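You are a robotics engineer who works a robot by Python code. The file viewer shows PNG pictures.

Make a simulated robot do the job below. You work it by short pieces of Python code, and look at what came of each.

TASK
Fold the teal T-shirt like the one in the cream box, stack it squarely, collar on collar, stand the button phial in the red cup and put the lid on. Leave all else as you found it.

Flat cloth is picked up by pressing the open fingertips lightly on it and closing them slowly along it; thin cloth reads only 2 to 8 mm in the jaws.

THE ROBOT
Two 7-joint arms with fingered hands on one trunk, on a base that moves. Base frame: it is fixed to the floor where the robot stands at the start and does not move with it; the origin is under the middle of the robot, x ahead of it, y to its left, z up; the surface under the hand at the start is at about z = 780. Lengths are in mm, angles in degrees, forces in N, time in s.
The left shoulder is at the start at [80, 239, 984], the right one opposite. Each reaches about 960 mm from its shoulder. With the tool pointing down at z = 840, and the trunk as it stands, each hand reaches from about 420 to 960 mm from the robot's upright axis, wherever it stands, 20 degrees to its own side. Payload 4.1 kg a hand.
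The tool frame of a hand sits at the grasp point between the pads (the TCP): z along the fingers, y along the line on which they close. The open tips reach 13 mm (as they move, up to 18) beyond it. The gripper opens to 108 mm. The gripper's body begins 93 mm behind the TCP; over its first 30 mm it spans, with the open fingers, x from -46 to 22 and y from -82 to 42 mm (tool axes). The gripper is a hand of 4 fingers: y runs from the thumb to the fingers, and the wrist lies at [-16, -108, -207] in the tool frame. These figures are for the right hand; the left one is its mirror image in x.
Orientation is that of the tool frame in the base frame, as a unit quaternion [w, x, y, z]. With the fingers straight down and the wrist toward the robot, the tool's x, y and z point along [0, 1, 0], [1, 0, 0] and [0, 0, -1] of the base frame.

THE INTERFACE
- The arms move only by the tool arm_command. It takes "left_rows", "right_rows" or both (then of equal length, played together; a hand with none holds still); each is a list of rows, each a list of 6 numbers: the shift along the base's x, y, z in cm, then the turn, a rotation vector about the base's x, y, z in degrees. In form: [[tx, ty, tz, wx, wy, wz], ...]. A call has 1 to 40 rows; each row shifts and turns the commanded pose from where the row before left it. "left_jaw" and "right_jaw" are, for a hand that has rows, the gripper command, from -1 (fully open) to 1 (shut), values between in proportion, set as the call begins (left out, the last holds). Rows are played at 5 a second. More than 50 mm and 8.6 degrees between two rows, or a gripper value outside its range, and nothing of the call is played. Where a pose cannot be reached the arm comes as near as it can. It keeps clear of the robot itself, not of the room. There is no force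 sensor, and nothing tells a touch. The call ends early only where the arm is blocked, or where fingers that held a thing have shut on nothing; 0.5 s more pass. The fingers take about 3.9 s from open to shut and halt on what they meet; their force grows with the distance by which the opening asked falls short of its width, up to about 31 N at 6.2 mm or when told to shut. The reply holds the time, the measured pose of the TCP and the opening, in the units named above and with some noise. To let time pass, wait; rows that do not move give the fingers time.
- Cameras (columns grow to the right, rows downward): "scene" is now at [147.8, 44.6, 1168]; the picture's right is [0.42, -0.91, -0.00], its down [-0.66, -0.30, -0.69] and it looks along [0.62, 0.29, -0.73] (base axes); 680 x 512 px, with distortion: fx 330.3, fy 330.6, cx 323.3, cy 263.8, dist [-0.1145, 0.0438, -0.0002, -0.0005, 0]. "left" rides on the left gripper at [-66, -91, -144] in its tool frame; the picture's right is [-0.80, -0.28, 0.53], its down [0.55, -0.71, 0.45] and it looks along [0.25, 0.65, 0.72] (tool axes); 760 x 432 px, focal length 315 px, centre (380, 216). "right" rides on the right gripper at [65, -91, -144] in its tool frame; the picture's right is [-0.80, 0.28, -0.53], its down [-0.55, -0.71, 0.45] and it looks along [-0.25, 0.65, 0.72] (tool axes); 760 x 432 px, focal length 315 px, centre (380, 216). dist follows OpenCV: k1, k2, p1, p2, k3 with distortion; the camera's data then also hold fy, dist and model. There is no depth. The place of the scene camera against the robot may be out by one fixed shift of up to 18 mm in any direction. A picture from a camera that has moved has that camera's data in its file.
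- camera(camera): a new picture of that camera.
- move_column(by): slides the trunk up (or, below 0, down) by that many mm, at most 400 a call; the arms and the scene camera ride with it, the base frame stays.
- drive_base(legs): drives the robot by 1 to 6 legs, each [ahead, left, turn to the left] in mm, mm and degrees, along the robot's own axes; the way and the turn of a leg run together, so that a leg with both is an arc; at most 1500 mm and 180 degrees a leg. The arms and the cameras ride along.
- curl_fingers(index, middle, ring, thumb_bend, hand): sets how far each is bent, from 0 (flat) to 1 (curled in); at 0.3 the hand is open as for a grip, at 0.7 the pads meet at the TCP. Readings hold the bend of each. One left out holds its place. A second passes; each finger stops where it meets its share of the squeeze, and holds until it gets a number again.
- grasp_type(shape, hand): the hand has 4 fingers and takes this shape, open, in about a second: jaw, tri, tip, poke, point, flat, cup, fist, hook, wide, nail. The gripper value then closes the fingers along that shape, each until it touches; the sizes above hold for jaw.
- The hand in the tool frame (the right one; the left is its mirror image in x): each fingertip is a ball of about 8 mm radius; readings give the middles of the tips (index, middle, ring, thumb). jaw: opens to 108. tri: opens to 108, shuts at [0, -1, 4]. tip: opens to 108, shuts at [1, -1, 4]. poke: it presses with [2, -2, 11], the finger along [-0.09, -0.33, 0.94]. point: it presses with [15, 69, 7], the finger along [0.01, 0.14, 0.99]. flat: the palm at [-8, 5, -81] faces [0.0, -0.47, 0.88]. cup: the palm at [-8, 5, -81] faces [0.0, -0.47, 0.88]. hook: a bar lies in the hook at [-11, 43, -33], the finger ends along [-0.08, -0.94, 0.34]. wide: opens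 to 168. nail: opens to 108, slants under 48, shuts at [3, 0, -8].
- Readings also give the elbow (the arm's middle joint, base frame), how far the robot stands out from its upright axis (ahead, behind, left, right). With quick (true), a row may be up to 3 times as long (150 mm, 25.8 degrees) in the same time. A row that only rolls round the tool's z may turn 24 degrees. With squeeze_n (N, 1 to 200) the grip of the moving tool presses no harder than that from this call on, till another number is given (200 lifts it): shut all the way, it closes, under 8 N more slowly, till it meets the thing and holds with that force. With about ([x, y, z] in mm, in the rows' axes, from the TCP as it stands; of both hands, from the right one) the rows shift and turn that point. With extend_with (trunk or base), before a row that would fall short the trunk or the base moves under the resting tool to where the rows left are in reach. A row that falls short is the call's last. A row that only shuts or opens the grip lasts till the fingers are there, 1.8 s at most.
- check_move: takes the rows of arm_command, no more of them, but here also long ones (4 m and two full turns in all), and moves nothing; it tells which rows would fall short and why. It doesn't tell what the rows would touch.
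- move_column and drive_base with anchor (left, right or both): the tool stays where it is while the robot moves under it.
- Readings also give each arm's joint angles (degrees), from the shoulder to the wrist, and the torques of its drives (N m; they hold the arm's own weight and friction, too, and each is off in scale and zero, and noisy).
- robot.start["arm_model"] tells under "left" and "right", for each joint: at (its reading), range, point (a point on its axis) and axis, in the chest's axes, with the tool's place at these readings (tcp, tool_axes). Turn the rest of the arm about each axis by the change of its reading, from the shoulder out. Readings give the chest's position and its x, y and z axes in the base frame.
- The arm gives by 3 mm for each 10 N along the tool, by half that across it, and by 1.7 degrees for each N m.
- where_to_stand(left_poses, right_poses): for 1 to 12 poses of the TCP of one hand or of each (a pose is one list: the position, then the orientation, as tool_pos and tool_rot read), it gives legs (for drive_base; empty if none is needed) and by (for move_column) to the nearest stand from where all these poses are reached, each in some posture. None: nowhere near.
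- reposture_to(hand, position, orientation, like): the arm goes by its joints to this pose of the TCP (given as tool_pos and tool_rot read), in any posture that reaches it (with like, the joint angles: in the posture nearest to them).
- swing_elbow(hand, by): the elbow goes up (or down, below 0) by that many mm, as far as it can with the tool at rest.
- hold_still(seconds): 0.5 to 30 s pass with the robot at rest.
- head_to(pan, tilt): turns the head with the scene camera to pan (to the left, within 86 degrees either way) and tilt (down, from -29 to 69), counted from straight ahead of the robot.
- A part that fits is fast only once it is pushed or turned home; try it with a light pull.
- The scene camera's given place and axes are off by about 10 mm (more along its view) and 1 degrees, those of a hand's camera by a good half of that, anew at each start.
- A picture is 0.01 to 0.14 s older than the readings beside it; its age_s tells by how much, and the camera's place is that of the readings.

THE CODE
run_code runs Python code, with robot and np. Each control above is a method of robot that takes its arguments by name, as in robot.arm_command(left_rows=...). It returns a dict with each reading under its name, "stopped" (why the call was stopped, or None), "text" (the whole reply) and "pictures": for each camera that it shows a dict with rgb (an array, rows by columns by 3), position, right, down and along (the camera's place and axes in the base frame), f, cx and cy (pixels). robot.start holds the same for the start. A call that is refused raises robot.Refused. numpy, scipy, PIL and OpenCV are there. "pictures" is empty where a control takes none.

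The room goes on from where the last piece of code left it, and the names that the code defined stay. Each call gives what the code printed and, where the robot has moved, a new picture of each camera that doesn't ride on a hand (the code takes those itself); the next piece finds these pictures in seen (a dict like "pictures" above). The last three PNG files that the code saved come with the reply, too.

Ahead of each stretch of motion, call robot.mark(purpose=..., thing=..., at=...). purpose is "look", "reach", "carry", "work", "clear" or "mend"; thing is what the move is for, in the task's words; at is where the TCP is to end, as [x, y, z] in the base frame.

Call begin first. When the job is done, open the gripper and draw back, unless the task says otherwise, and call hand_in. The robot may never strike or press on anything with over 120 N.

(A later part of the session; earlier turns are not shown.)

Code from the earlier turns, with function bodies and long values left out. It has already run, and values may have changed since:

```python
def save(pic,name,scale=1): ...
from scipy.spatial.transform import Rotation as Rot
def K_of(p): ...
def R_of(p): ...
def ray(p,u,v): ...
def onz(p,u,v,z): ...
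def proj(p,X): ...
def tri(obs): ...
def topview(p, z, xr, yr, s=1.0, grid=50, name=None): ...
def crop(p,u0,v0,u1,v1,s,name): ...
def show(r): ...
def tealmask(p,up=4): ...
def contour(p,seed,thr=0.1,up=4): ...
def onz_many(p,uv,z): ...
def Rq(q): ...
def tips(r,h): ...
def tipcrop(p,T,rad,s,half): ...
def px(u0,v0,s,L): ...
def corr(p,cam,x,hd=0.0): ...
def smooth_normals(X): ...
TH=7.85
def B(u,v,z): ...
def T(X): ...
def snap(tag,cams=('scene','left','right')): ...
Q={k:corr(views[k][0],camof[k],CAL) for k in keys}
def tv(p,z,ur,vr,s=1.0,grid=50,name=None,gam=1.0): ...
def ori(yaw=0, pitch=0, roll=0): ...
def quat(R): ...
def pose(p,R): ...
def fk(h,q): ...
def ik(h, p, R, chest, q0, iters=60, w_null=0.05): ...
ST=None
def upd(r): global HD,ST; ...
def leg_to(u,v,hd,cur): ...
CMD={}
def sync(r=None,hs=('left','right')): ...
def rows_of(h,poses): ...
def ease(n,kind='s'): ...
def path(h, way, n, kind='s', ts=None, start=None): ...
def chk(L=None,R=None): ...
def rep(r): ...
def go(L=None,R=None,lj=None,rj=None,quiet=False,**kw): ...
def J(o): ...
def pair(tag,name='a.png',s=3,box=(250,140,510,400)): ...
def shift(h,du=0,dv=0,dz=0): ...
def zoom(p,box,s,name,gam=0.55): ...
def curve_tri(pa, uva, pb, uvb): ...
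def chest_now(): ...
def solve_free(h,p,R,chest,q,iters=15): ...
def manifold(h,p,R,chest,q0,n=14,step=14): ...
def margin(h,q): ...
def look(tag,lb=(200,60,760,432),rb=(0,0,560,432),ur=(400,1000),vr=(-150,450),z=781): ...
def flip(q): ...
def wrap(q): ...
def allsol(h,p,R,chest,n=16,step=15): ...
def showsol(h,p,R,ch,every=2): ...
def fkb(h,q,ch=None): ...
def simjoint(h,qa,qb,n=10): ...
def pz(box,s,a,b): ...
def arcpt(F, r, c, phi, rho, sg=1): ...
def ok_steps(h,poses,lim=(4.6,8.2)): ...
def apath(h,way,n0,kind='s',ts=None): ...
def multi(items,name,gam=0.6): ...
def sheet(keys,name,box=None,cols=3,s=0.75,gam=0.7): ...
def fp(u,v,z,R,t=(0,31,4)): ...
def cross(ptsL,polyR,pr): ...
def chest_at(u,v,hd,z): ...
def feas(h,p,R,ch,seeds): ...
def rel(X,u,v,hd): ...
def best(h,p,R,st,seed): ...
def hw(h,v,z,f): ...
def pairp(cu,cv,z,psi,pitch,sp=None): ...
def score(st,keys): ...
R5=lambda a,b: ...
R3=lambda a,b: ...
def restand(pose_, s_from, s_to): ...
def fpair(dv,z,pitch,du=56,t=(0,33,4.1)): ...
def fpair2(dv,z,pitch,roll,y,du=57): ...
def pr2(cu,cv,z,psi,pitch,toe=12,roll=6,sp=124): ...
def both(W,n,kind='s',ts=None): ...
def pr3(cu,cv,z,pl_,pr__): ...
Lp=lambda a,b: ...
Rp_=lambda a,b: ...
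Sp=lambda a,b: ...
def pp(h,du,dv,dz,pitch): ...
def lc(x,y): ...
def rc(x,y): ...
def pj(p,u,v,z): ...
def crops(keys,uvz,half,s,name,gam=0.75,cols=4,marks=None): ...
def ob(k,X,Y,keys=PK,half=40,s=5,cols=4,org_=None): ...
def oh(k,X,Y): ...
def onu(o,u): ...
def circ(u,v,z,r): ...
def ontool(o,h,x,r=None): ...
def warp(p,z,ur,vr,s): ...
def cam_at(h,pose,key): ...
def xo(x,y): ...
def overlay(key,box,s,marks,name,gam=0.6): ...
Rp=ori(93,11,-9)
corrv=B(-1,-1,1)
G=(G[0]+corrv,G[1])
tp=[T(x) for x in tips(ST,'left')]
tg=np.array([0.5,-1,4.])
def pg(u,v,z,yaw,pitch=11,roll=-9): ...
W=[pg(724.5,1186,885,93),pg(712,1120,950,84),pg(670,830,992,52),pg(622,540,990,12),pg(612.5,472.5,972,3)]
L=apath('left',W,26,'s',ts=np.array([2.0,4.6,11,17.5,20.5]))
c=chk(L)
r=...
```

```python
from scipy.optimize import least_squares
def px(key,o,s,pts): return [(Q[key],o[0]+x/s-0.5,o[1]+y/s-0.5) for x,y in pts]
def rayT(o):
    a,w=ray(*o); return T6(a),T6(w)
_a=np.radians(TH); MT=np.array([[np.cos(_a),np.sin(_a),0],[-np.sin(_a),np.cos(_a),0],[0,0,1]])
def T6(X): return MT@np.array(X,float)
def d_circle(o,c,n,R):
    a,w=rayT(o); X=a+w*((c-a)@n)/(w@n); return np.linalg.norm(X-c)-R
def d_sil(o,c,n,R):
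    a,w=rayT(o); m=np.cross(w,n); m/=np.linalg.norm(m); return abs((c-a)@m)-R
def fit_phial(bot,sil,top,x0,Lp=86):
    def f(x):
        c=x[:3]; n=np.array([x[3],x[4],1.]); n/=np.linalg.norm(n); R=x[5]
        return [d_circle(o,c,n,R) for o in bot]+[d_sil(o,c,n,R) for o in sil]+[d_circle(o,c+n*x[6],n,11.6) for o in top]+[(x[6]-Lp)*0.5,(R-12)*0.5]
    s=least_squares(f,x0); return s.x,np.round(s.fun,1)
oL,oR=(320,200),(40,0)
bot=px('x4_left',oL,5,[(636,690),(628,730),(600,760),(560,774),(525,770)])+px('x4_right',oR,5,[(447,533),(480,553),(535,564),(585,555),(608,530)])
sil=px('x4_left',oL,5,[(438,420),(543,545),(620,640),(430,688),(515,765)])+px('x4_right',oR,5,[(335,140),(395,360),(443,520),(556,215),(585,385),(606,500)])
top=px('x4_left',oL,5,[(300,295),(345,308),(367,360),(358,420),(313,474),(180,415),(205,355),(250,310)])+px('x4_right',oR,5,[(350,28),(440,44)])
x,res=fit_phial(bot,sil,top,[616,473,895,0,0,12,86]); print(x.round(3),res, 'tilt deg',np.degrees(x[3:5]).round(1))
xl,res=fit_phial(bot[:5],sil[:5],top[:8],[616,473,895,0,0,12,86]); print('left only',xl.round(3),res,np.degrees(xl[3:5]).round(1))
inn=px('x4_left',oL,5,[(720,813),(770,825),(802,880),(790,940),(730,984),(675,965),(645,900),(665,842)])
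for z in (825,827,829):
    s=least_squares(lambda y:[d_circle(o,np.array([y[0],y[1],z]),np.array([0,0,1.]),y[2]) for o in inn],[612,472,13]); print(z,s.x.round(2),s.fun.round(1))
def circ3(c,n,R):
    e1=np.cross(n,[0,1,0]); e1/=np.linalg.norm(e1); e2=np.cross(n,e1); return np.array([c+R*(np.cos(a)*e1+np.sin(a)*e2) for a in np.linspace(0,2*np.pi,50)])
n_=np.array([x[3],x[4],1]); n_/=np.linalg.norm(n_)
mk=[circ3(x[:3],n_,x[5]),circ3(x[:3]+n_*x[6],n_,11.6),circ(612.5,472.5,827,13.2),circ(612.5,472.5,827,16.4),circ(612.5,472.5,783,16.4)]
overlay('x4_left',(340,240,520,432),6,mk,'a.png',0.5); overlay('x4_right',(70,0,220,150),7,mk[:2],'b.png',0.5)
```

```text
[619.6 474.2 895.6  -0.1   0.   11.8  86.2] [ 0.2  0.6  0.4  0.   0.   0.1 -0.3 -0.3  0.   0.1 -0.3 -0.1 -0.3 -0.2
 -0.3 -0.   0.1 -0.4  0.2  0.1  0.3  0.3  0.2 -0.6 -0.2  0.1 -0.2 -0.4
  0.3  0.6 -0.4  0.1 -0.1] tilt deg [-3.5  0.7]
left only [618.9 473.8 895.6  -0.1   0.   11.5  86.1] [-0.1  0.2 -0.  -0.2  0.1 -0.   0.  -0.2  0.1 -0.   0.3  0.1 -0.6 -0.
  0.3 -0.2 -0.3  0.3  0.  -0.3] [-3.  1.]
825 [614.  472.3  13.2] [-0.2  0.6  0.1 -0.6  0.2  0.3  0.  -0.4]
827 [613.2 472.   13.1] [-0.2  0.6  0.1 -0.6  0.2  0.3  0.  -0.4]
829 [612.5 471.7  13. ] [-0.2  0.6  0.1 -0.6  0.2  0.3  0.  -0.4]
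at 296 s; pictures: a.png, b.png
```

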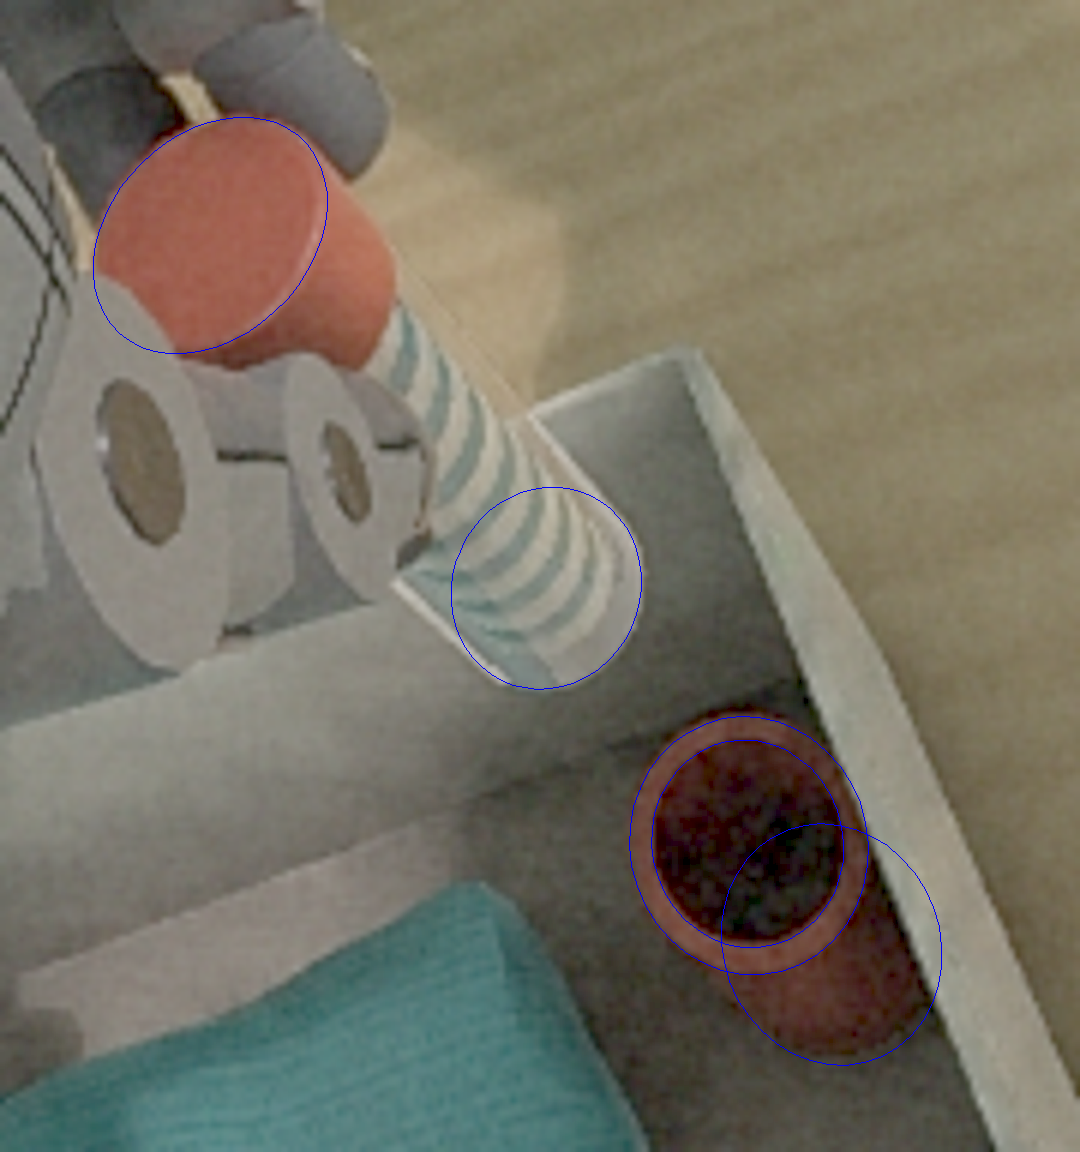

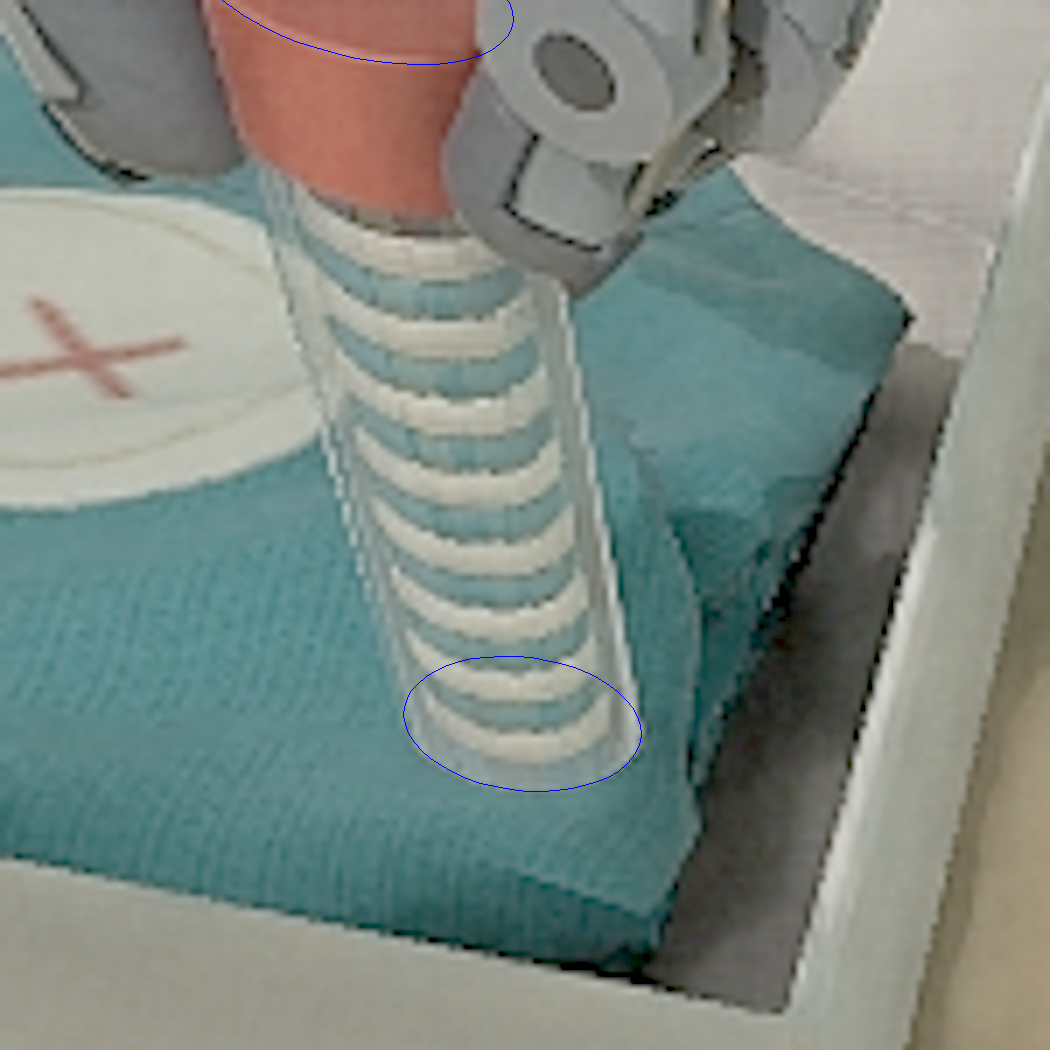

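```python
xm=(x+xl)/2
def phial_in_tool(x):
    p0=np.array(ST['left_tool_pos']); R_=Rq(ST['left_tool_rot']); n=np.array([x[3],x[4],1.]); n/=np.linalg.norm(n)
    return R_.T@(MT.T@x[:3]-p0), R_.T@(MT.T@n)
ft,nt=phial_in_tool(xm); print(ft,nt)
def ph_pose(u,v,z,yaw,comp=True):
    R_=ori(yaw,11,-9); n=R_@nt; ax=np.cross(n,[0,0,1]); R_=Rot.from_rotvec(ax/np.linalg.norm(ax)*np.arcsin(np.linalg.norm(ax))).as_matrix()@R_
    return (B(u,v,z)-R_@ft-(E if comp else 0),R_)
E=np.array(ST['left_tool_pos'])-CMD['left'][0]; print(T(E))
CU=(612.9,472.2)
L=path('left',[ph_pose(CU[0]+1.5,CU[1]+0.6,860,3),ph_pose(*CU,832,3)],9,'s'); c=chk(L)
if 'every row' in c['text']:
    r=go(L); snap('x5',('left','right'))
    p0=np.array(ST['left_tool_pos']); R_=Rq(ST['left_tool_rot']); fo=T6(p0+R_@ft); nn=T6(R_@nt); print('foot',fo.round(2),np.degrees(nn[:2]).round(2))
    mk=[circ3(fo,nn,11.6),circ3(fo+nn*86,nn,11.6),circ(*CU,827,13.2),circ(*CU,827,16.4)]
    overlay('x5_left',(340,240,500,400),7,mk,'a.png',0.45); zoom(Q['x5_left'],(390,290,490,390),11,'b.png',0.45); overlay('x5_right',(70,0,220,180),6,mk[:2],'c.png',0.5)
```

```text
[12.2 -9.2 78.4] [-0.1  0.1 -1. ]
[ 0.6  1.1 -0.9]
left_rows 9 max step 0.98 0.92
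every row is in reach
left fingertips at the last pose, as now bent (base frame): [[558.0, 543.0, 910.0], [556.0, 561.0, 908.0], [545.0, 578.0, 909.0], [524.0, 547.0, 905.0]]
t 298.0 stopped None
left uvz [612.1 470.9 911.5] err [ 1.2  1.3 -1.3] rerr [ 0.  -0.2 -0.2] open 15.6 elbow [ 462.  843. 1147.] q [41, 33, -98, 119, -11, -84, 112]
    tips [[-8.0, 13.6, 4.6], [9.2, 15.7, 5.6], [27.0, 8.3, -0.5], [1.0, -18.8, 2.6]] z [909.9 906.9 909.5 906.2]
right uvz [780.1 297.6 977.1] err [ 1.1  1.7 -0.6] rerr [-0.1  0.   0. ] open 39.4 elbow [ 605.    5. 1429.] q [85, 55, -128, 102, 39, 3, 52]
    tips [[9.0, 27.3, 3.7], [-9.8, 27.3, 4.6], [-26.7, 27.7, 1.2], [-2.2, -26.6, 3.2]] z [974.3 971.5 973.2 973.7]
foot [613.7 472.4 831.7] [-0.1 -0. ]
at 298 s; pictures: scene, a.png, b.png, c.png
```

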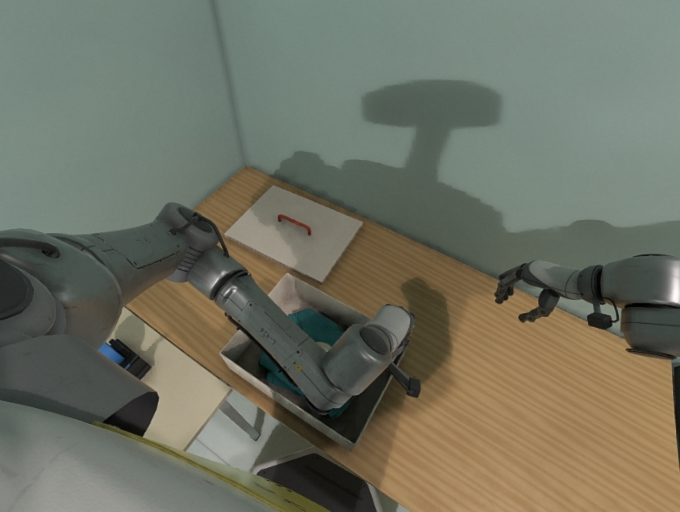

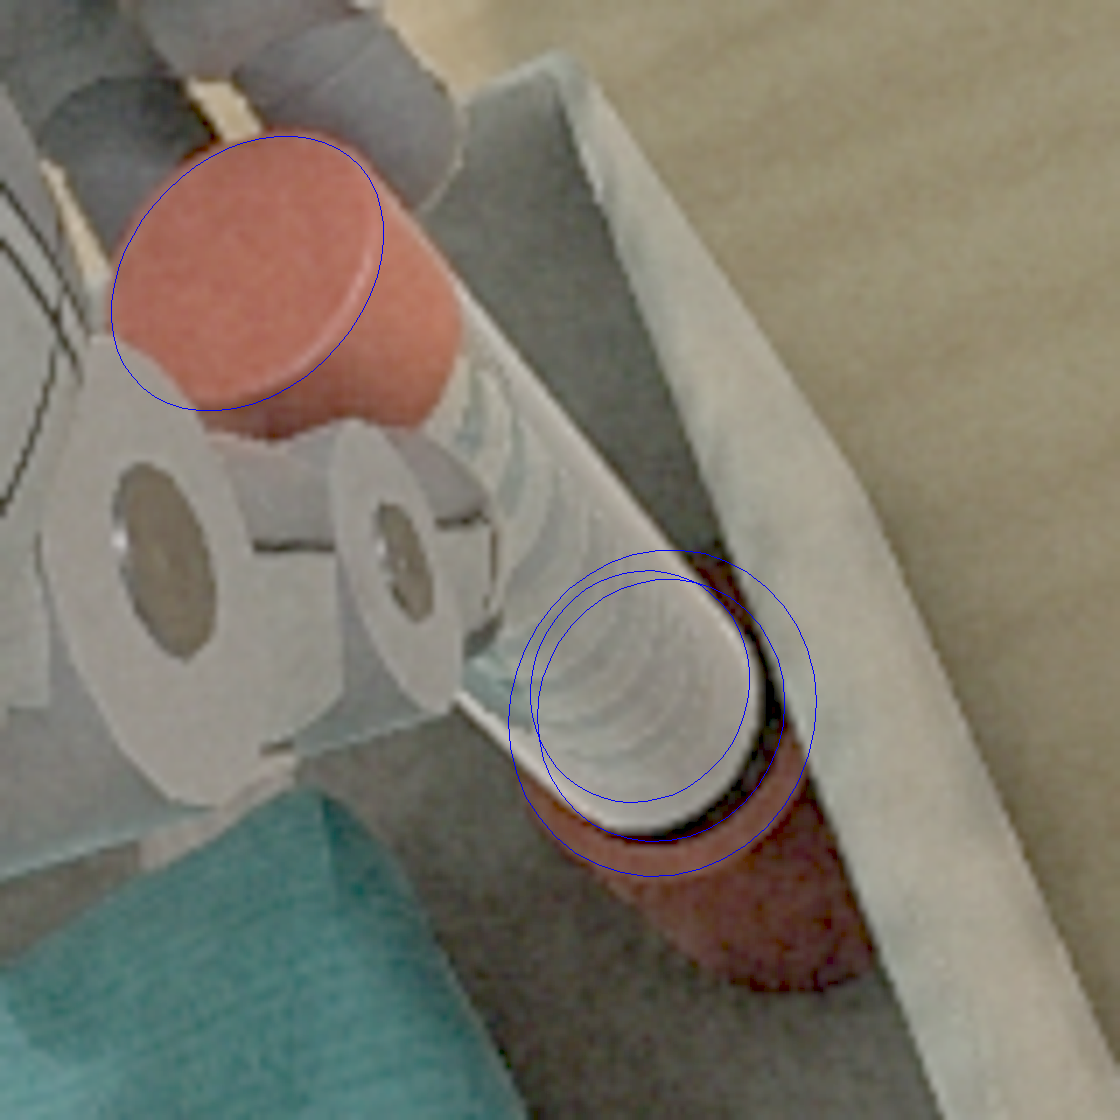

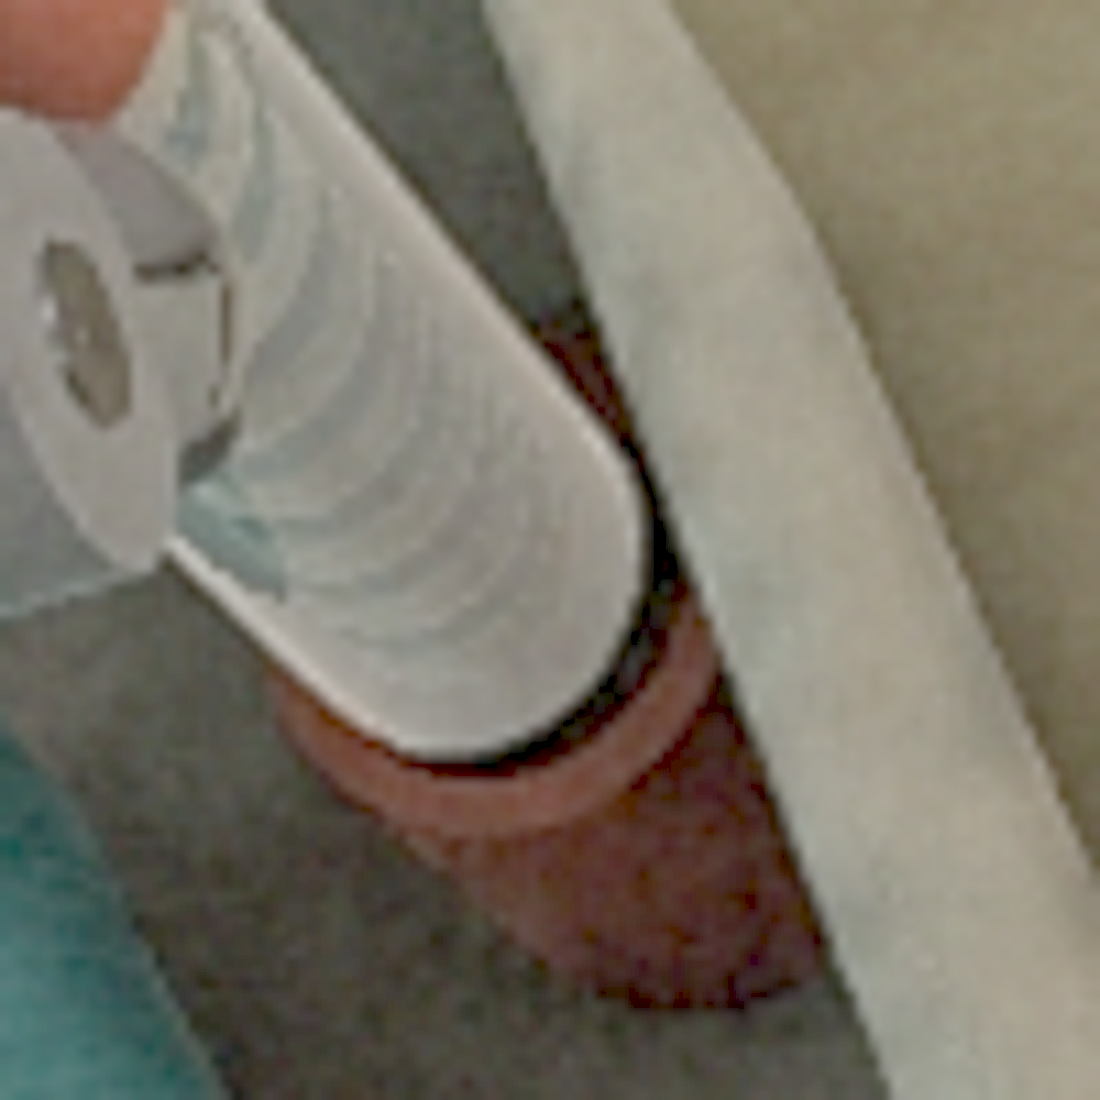

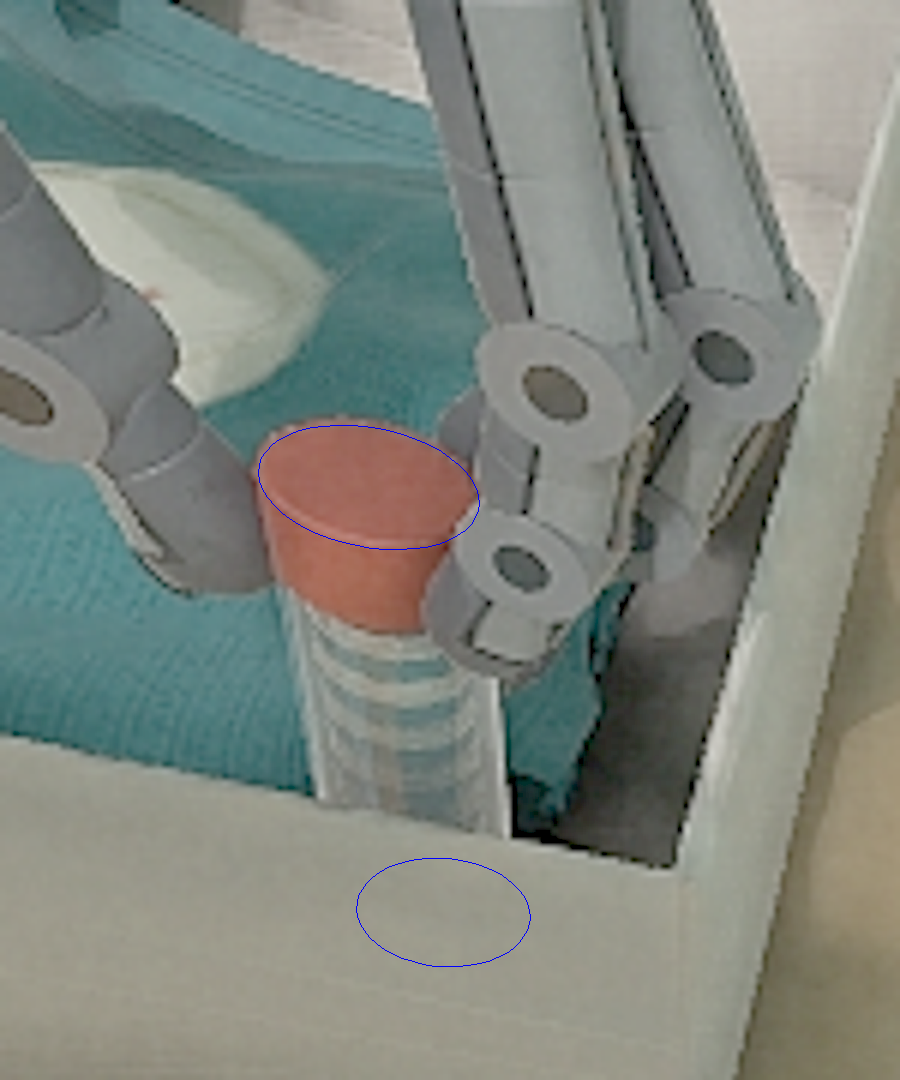

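```python
bot=px('x5_left',(390,290),11,[(640,500),(645,560),(620,645),(560,720),(480,757),(410,750)])
silL=px('x5_left',(390,290),11,[(270,10),(450,235),(600,425),(168,550),(280,655),(370,730)])
silR=px('x5_right',(70,0),6,[(278,600),(316,798),(500,690),(510,830)])
topL=px('x5_left',(340,240),7,[(290,128),(350,152),(382,230),(358,315),(292,380),(215,405),(110,290),(150,205),(215,148)])
topR=px('x5_right',(70,0),6,[(254,465),(290,425),(350,416),(420,430),(320,532),(400,547)])
x,res=fit_phial(bot,silL+silR,topL+topR,[613,472,832,0,0,12,86]); print(x.round(3).tolist(),res,np.degrees(x[3:5]).round(1))
xl,res=fit_phial(bot,silL,topL,[613,472,832,0,0,12,86]); print(xl.round(3).tolist(),res,np.degrees(xl[3:5]).round(1))
inn=px('x5_left',(390,290),11,[(690,595),(645,680),(570,745),(480,777),(410,768),(595,395)])
out=px('x5_left',(390,290),11,[(720,660),(660,745),(570,810),(480,838),(390,828),(310,770),(272,690),(560,322)])
for z in (825,827,829):
    s=least_squares(lambda y:[d_circle(o,np.array([y[0],y[1],z]),np.array([0,0,1.]),13.2) for o in inn[:5]]+[d_circle(o,np.array([y[0],y[1],z]),np.array([0,0,1.]),16.4) for o in out],[612,472]); print(z,s.x.round(2),s.fun.round(1))
snap('x5b',('left','right'))
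multi([('x4_left',(340,240,500,400),5),('x5b_left',(340,240,500,400),5)],'a.png',0.8)
```

```text
[611.435, 472.61, 831.844, 0.02, -0.006, 12.113, 86.966] [ 0.1  0.  -0.1  0.2  0.3  0.1 -0.   0.1  0.1  0.2  0.1 -0.5 -0.4 -0.2
  0.2 -0.1  0.3  0.   0.   0.4  0.4  0.1 -0.1 -0.2  0.1 -0.1 -0.1  0.4
  1.1  0.3  0.4  0.5  0.1] [ 1.2 -0.3]
[610.195, 471.995, 834.166, 0.02, -0.006, 11.957, 86.036] [ 0.  -0.1 -0.2  0.   0.3  0.  -0.   0.   0.   0.2  0.1 -0.4  0.2 -0.1
 -0.2  0.1  0.1 -0.1 -0.1 -0.2  0.2  0.  -0. ] [ 1.2 -0.3]
825 [613.4 472.8] [ 0.7 -0.2 -0.6 -0.2  0.1  0.4 -0.2 -0.2  0.3  0.7  0.6 -0.1  0.6]
827 [612.5 472.4] [ 0.6 -0.2 -0.5 -0.1  0.1  0.3 -0.2 -0.2  0.2  0.6  0.5 -0.3  0.3]
829 [611.8 471.9] [ 0.6 -0.2 -0.5 -0.1  0.1  0.2 -0.2 -0.3  0.2  0.6  0.4 -0.4  0.1]
at 298 s; pictures: a.png
```

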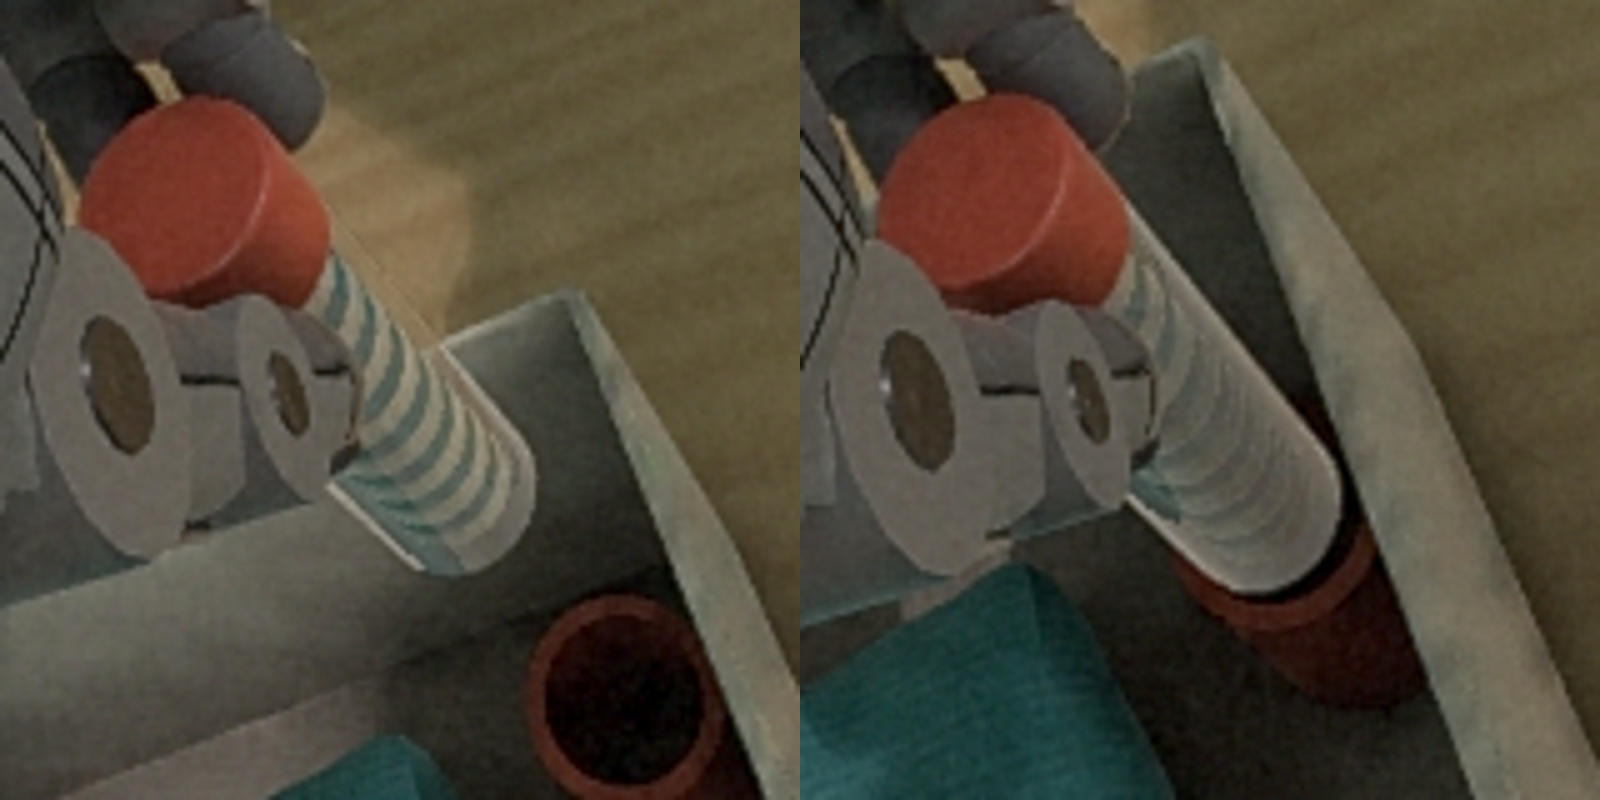

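```python
xm=x*0.75+xl*0.25
ft,nt=phial_in_tool(xm); E=np.array(ST['left_tool_pos'])-CMD['left'][0]; print(T(E))
CU=(612.5,472.4)
L=[ph_pose(*CU,z,3) for z in (831.5,830.5,829,826.5,823.5,820.5,818)]
r=go(L); snap('x6',('left','right'))
p0=np.array(ST['left_tool_pos']); R_=Rq(ST['left_tool_rot']); fo=T6(p0+R_@ft); nn=T6(R_@nt); print('foot',fo.round(2),np.degrees(nn[:2]).round(2))
mk=[circ3(fo,nn,11.8),circ3(fo+nn*86.7,nn,11.6),circ(*CU,827,16.4)]
overlay('x6_left',(340,240,500,400),7,mk,'a.png',0.5); overlay('x6_right',(70,0,220,180),6,mk[:2],'c.png',0.5)
```

```text
[ 1.2  1.3 -1.3]
t 299.7 stopped None
left uvz [611.3 471.6 897.4] err [ 0.7  1.6 -1. ] rerr [ 0.1  0.2 -0. ] open 15.6 elbow [ 454.  842. 1139.] q [40, 33, -98, 116, -14, -82, 112]
    tips [[-8.0, 13.6, 4.6], [9.2, 15.7, 5.6], [27.0, 8.3, -0.5], [1.0, -18.8, 2.6]] z [896.1 893.  895.4 891.8]
right uvz [780.1 297.5 977. ] err [ 1.2  1.5 -0.7] rerr [-0.1  0.   0. ] open 39.4 elbow [ 605.    5. 1429.] q [85, 55, -128, 102, 39, 3, 52]
    tips [[9.0, 27.3, 3.7], [-9.8, 27.3, 4.6], [-26.7, 27.7, 1.2], [-2.2, -26.6, 3.2]] z [974.2 971.4 973.1 973.6]
foot [611.7 472.9 818.3] [ 0.2 -0.1]
at 300 s; pictures: scene, a.png, c.png
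```

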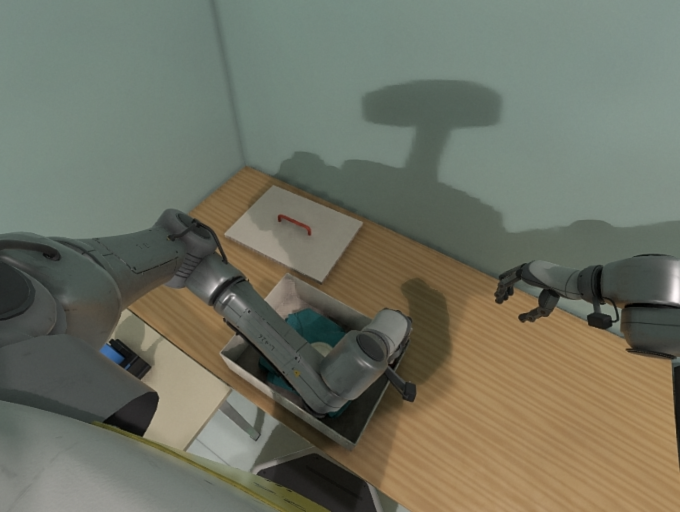

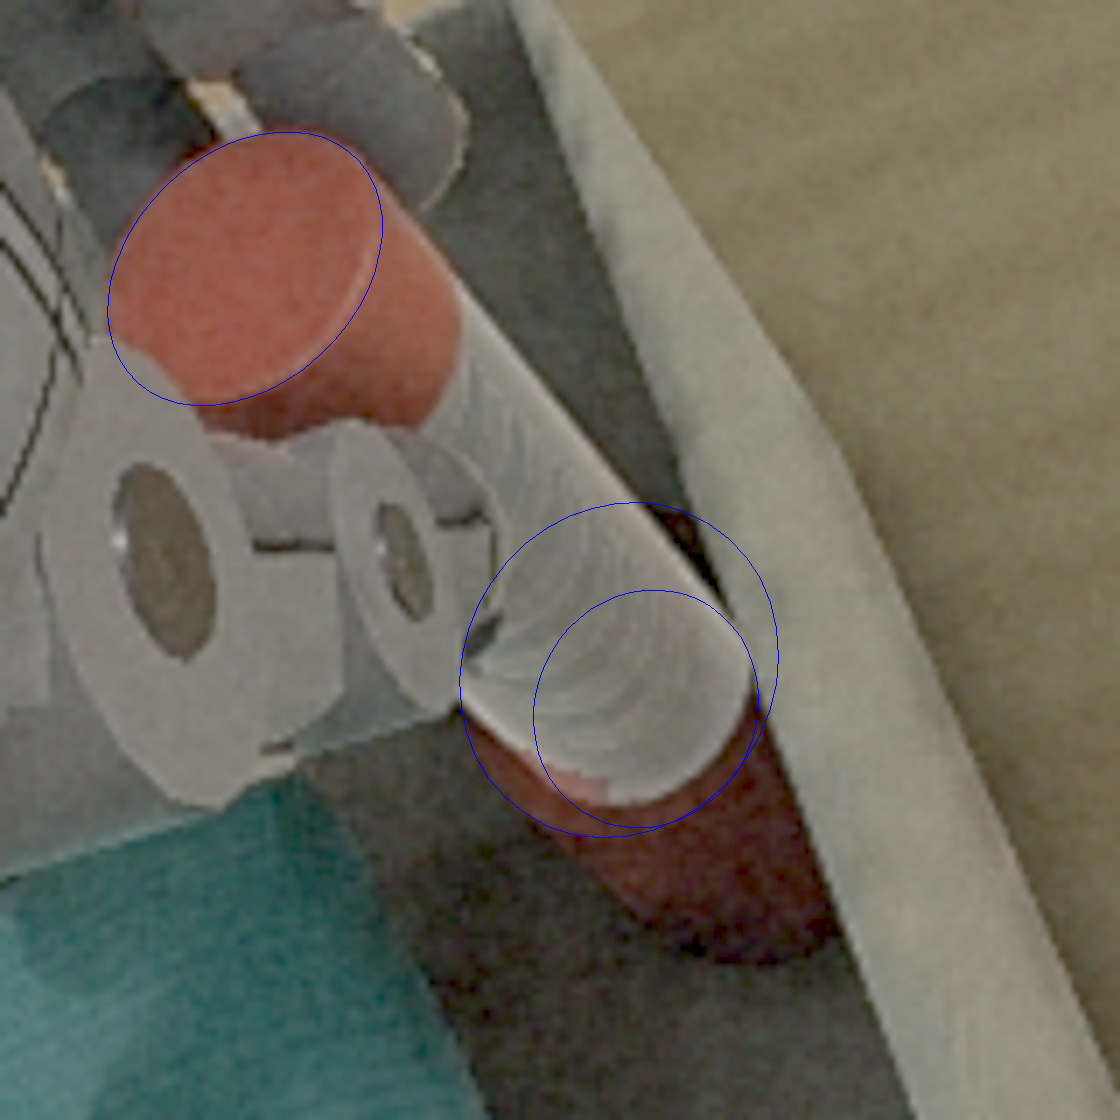

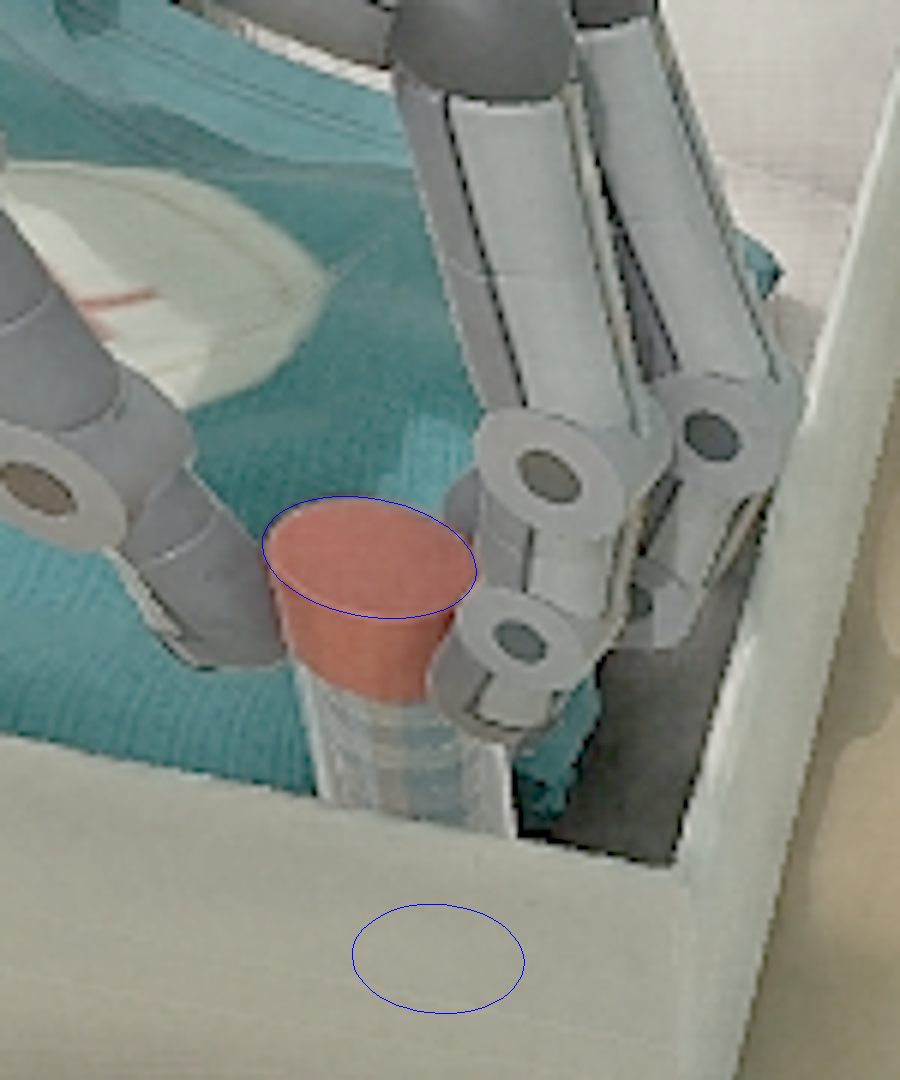

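```python
E=np.array(ST['left_tool_pos'])-CMD['left'][0]
L=[ph_pose(*CU,z,y) for z,y in zip((815,810,804,798,793,789.5,787,786),np.linspace(3.3,6,8))]
r=go(L); snap('x7',('left','right'))
p0=np.array(ST['left_tool_pos']); R_=Rq(ST['left_tool_rot']); fo=T6(p0+R_@ft); nn=T6(R_@nt); print('foot',fo.round(2),np.degrees(nn[:2]).round(2))
mk=[circ3(fo+nn*86.7,nn,11.6),circ(*CU,827,16.4),circ(*CU,783,16.4)]
overlay('x7_left',(330,200,510,400),6,mk,'a.png',0.5); overlay('x7_right',(70,20,220,200),6,mk[:1],'c.png',0.5)
```

```text
t 301.5 stopped None
left uvz [611.6 471.2 865.3] err [ 0.4  1.5 -0.7] rerr [ 0.1  0.  -0. ] open 14.8 elbow [ 444.  830. 1123.] q [38, 31, -99, 110, -16, -82, 116]
    tips [[-9.1, 13.2, 4.8], [9.5, 15.5, 5.8], [27.0, 8.3, -0.5], [1.0, -18.8, 2.6]] z [863.9 860.7 863.3 859.7]
right uvz [779.9 297.4 977.1] err [ 1.   1.4 -0.6] rerr [-0.1  0.   0. ] open 39.4 elbow [ 605.    5. 1429.] q [85, 55, -128, 101, 39, 4, 52]
    tips [[9.0, 27.3, 3.7], [-9.8, 27.3, 4.6], [-26.7, 27.7, 1.2], [-2.2, -26.6, 3.2]] z [974.3 971.5 973.2 973.7]
foot [612.2 472.4 786.2] [ 0.  -0.1]
at 302 s; pictures: scene, a.png, c.png
```

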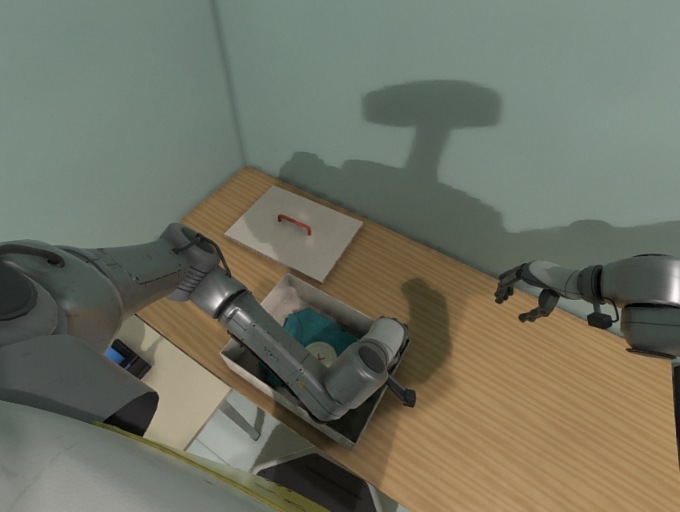

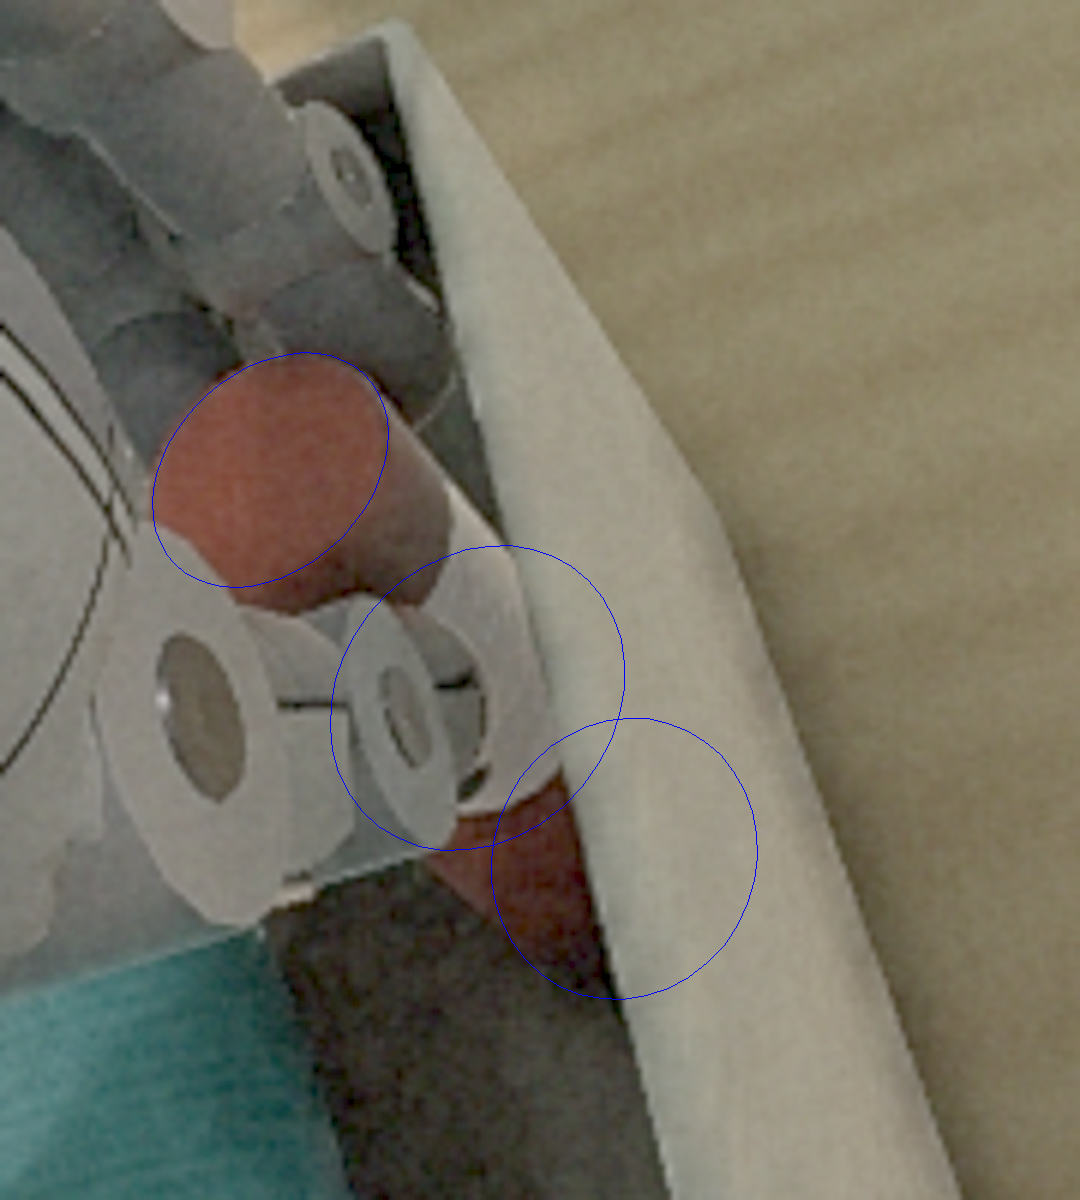

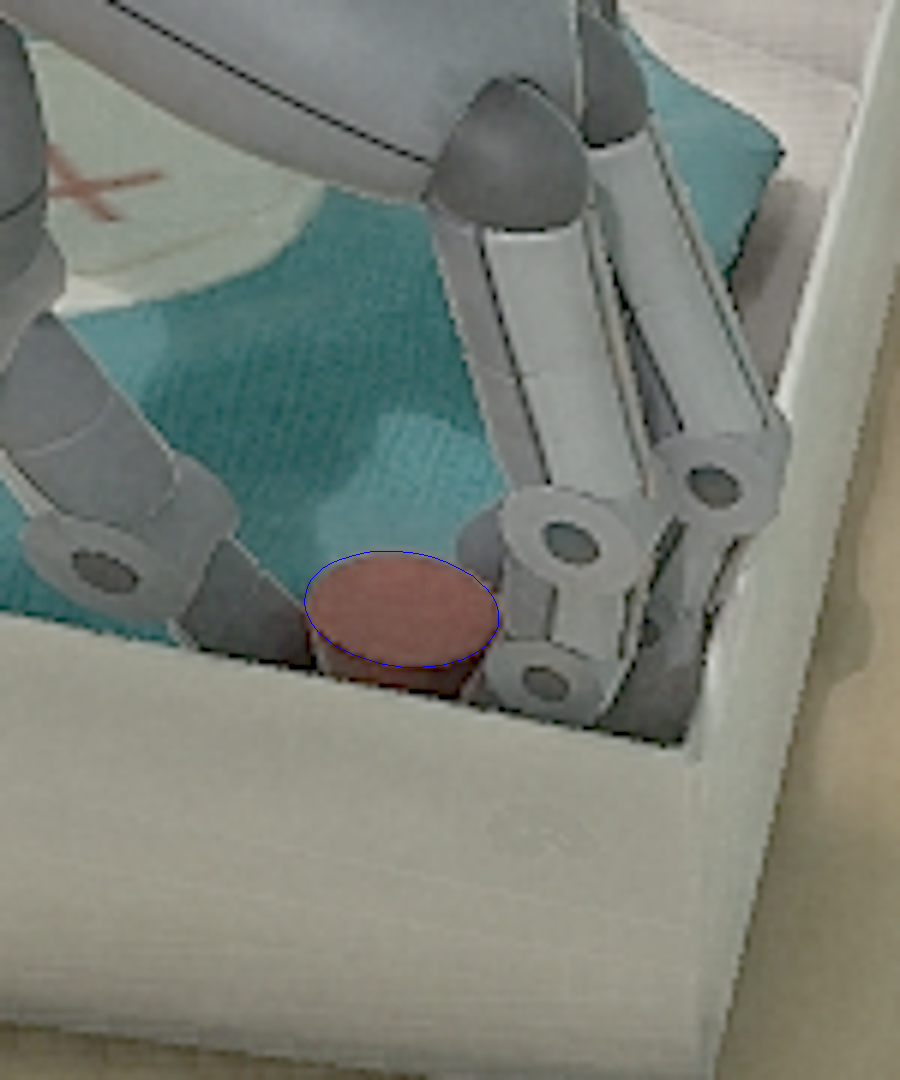

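```python
L=[shift('left',du,0.3,dz) for du,dz in [(0,0),(-0.7,0),(-1.7,0),(-2.5,1),(-2.5,5),(-2.5,12),(-2.5,22),(-2.5,35),(-2.5,48),(-2.5,58)]]
robot.mark(purpose='clear',thing='button phial',at=list(L[-1][0]))
r=go(L,lj=J(26),squeeze_n=200); snap('x8')
mk=[circ(*CU,872,11.6),circ(*CU,827,16.4),circ(*CU,783,16.4)]
overlay('x8_left',(340,220,540,432),5,mk,'a.png',0.5); overlay('x8_right',(70,20,220,200),6,mk[:1],'c.png',0.5)
```

```text
t 304.7 stopped None
left uvz [609.4 471.4 923.2] err [ 0.8  1.4 -0.8] rerr [ 0.   0.2 -0. ] open 25.4 elbow [ 459.  838. 1140.] q [40, 32, -97, 120, -12, -89, 113]
    tips [[-9.5, 21.0, 5.0], [9.4, 19.9, 4.1], [26.2, 20.9, 0.6], [0.8, -20.8, 3.5]] z [922.8 920.9 922.1 916.5]
right uvz [780.1 297.5 977.1] err [ 1.2  1.5 -0.6] rerr [-0.1  0.   0. ] open 39.4 elbow [ 605.    5. 1429.] q [85, 55, -128, 101, 39, 3, 52]
    tips [[9.0, 27.3, 3.7], [-9.8, 27.3, 4.6], [-26.7, 27.7, 1.2], [-2.2, -26.6, 3.2]] z [974.3 971.5 973.2 973.7]
at 305 s; pictures: scene, a.png, c.png
```

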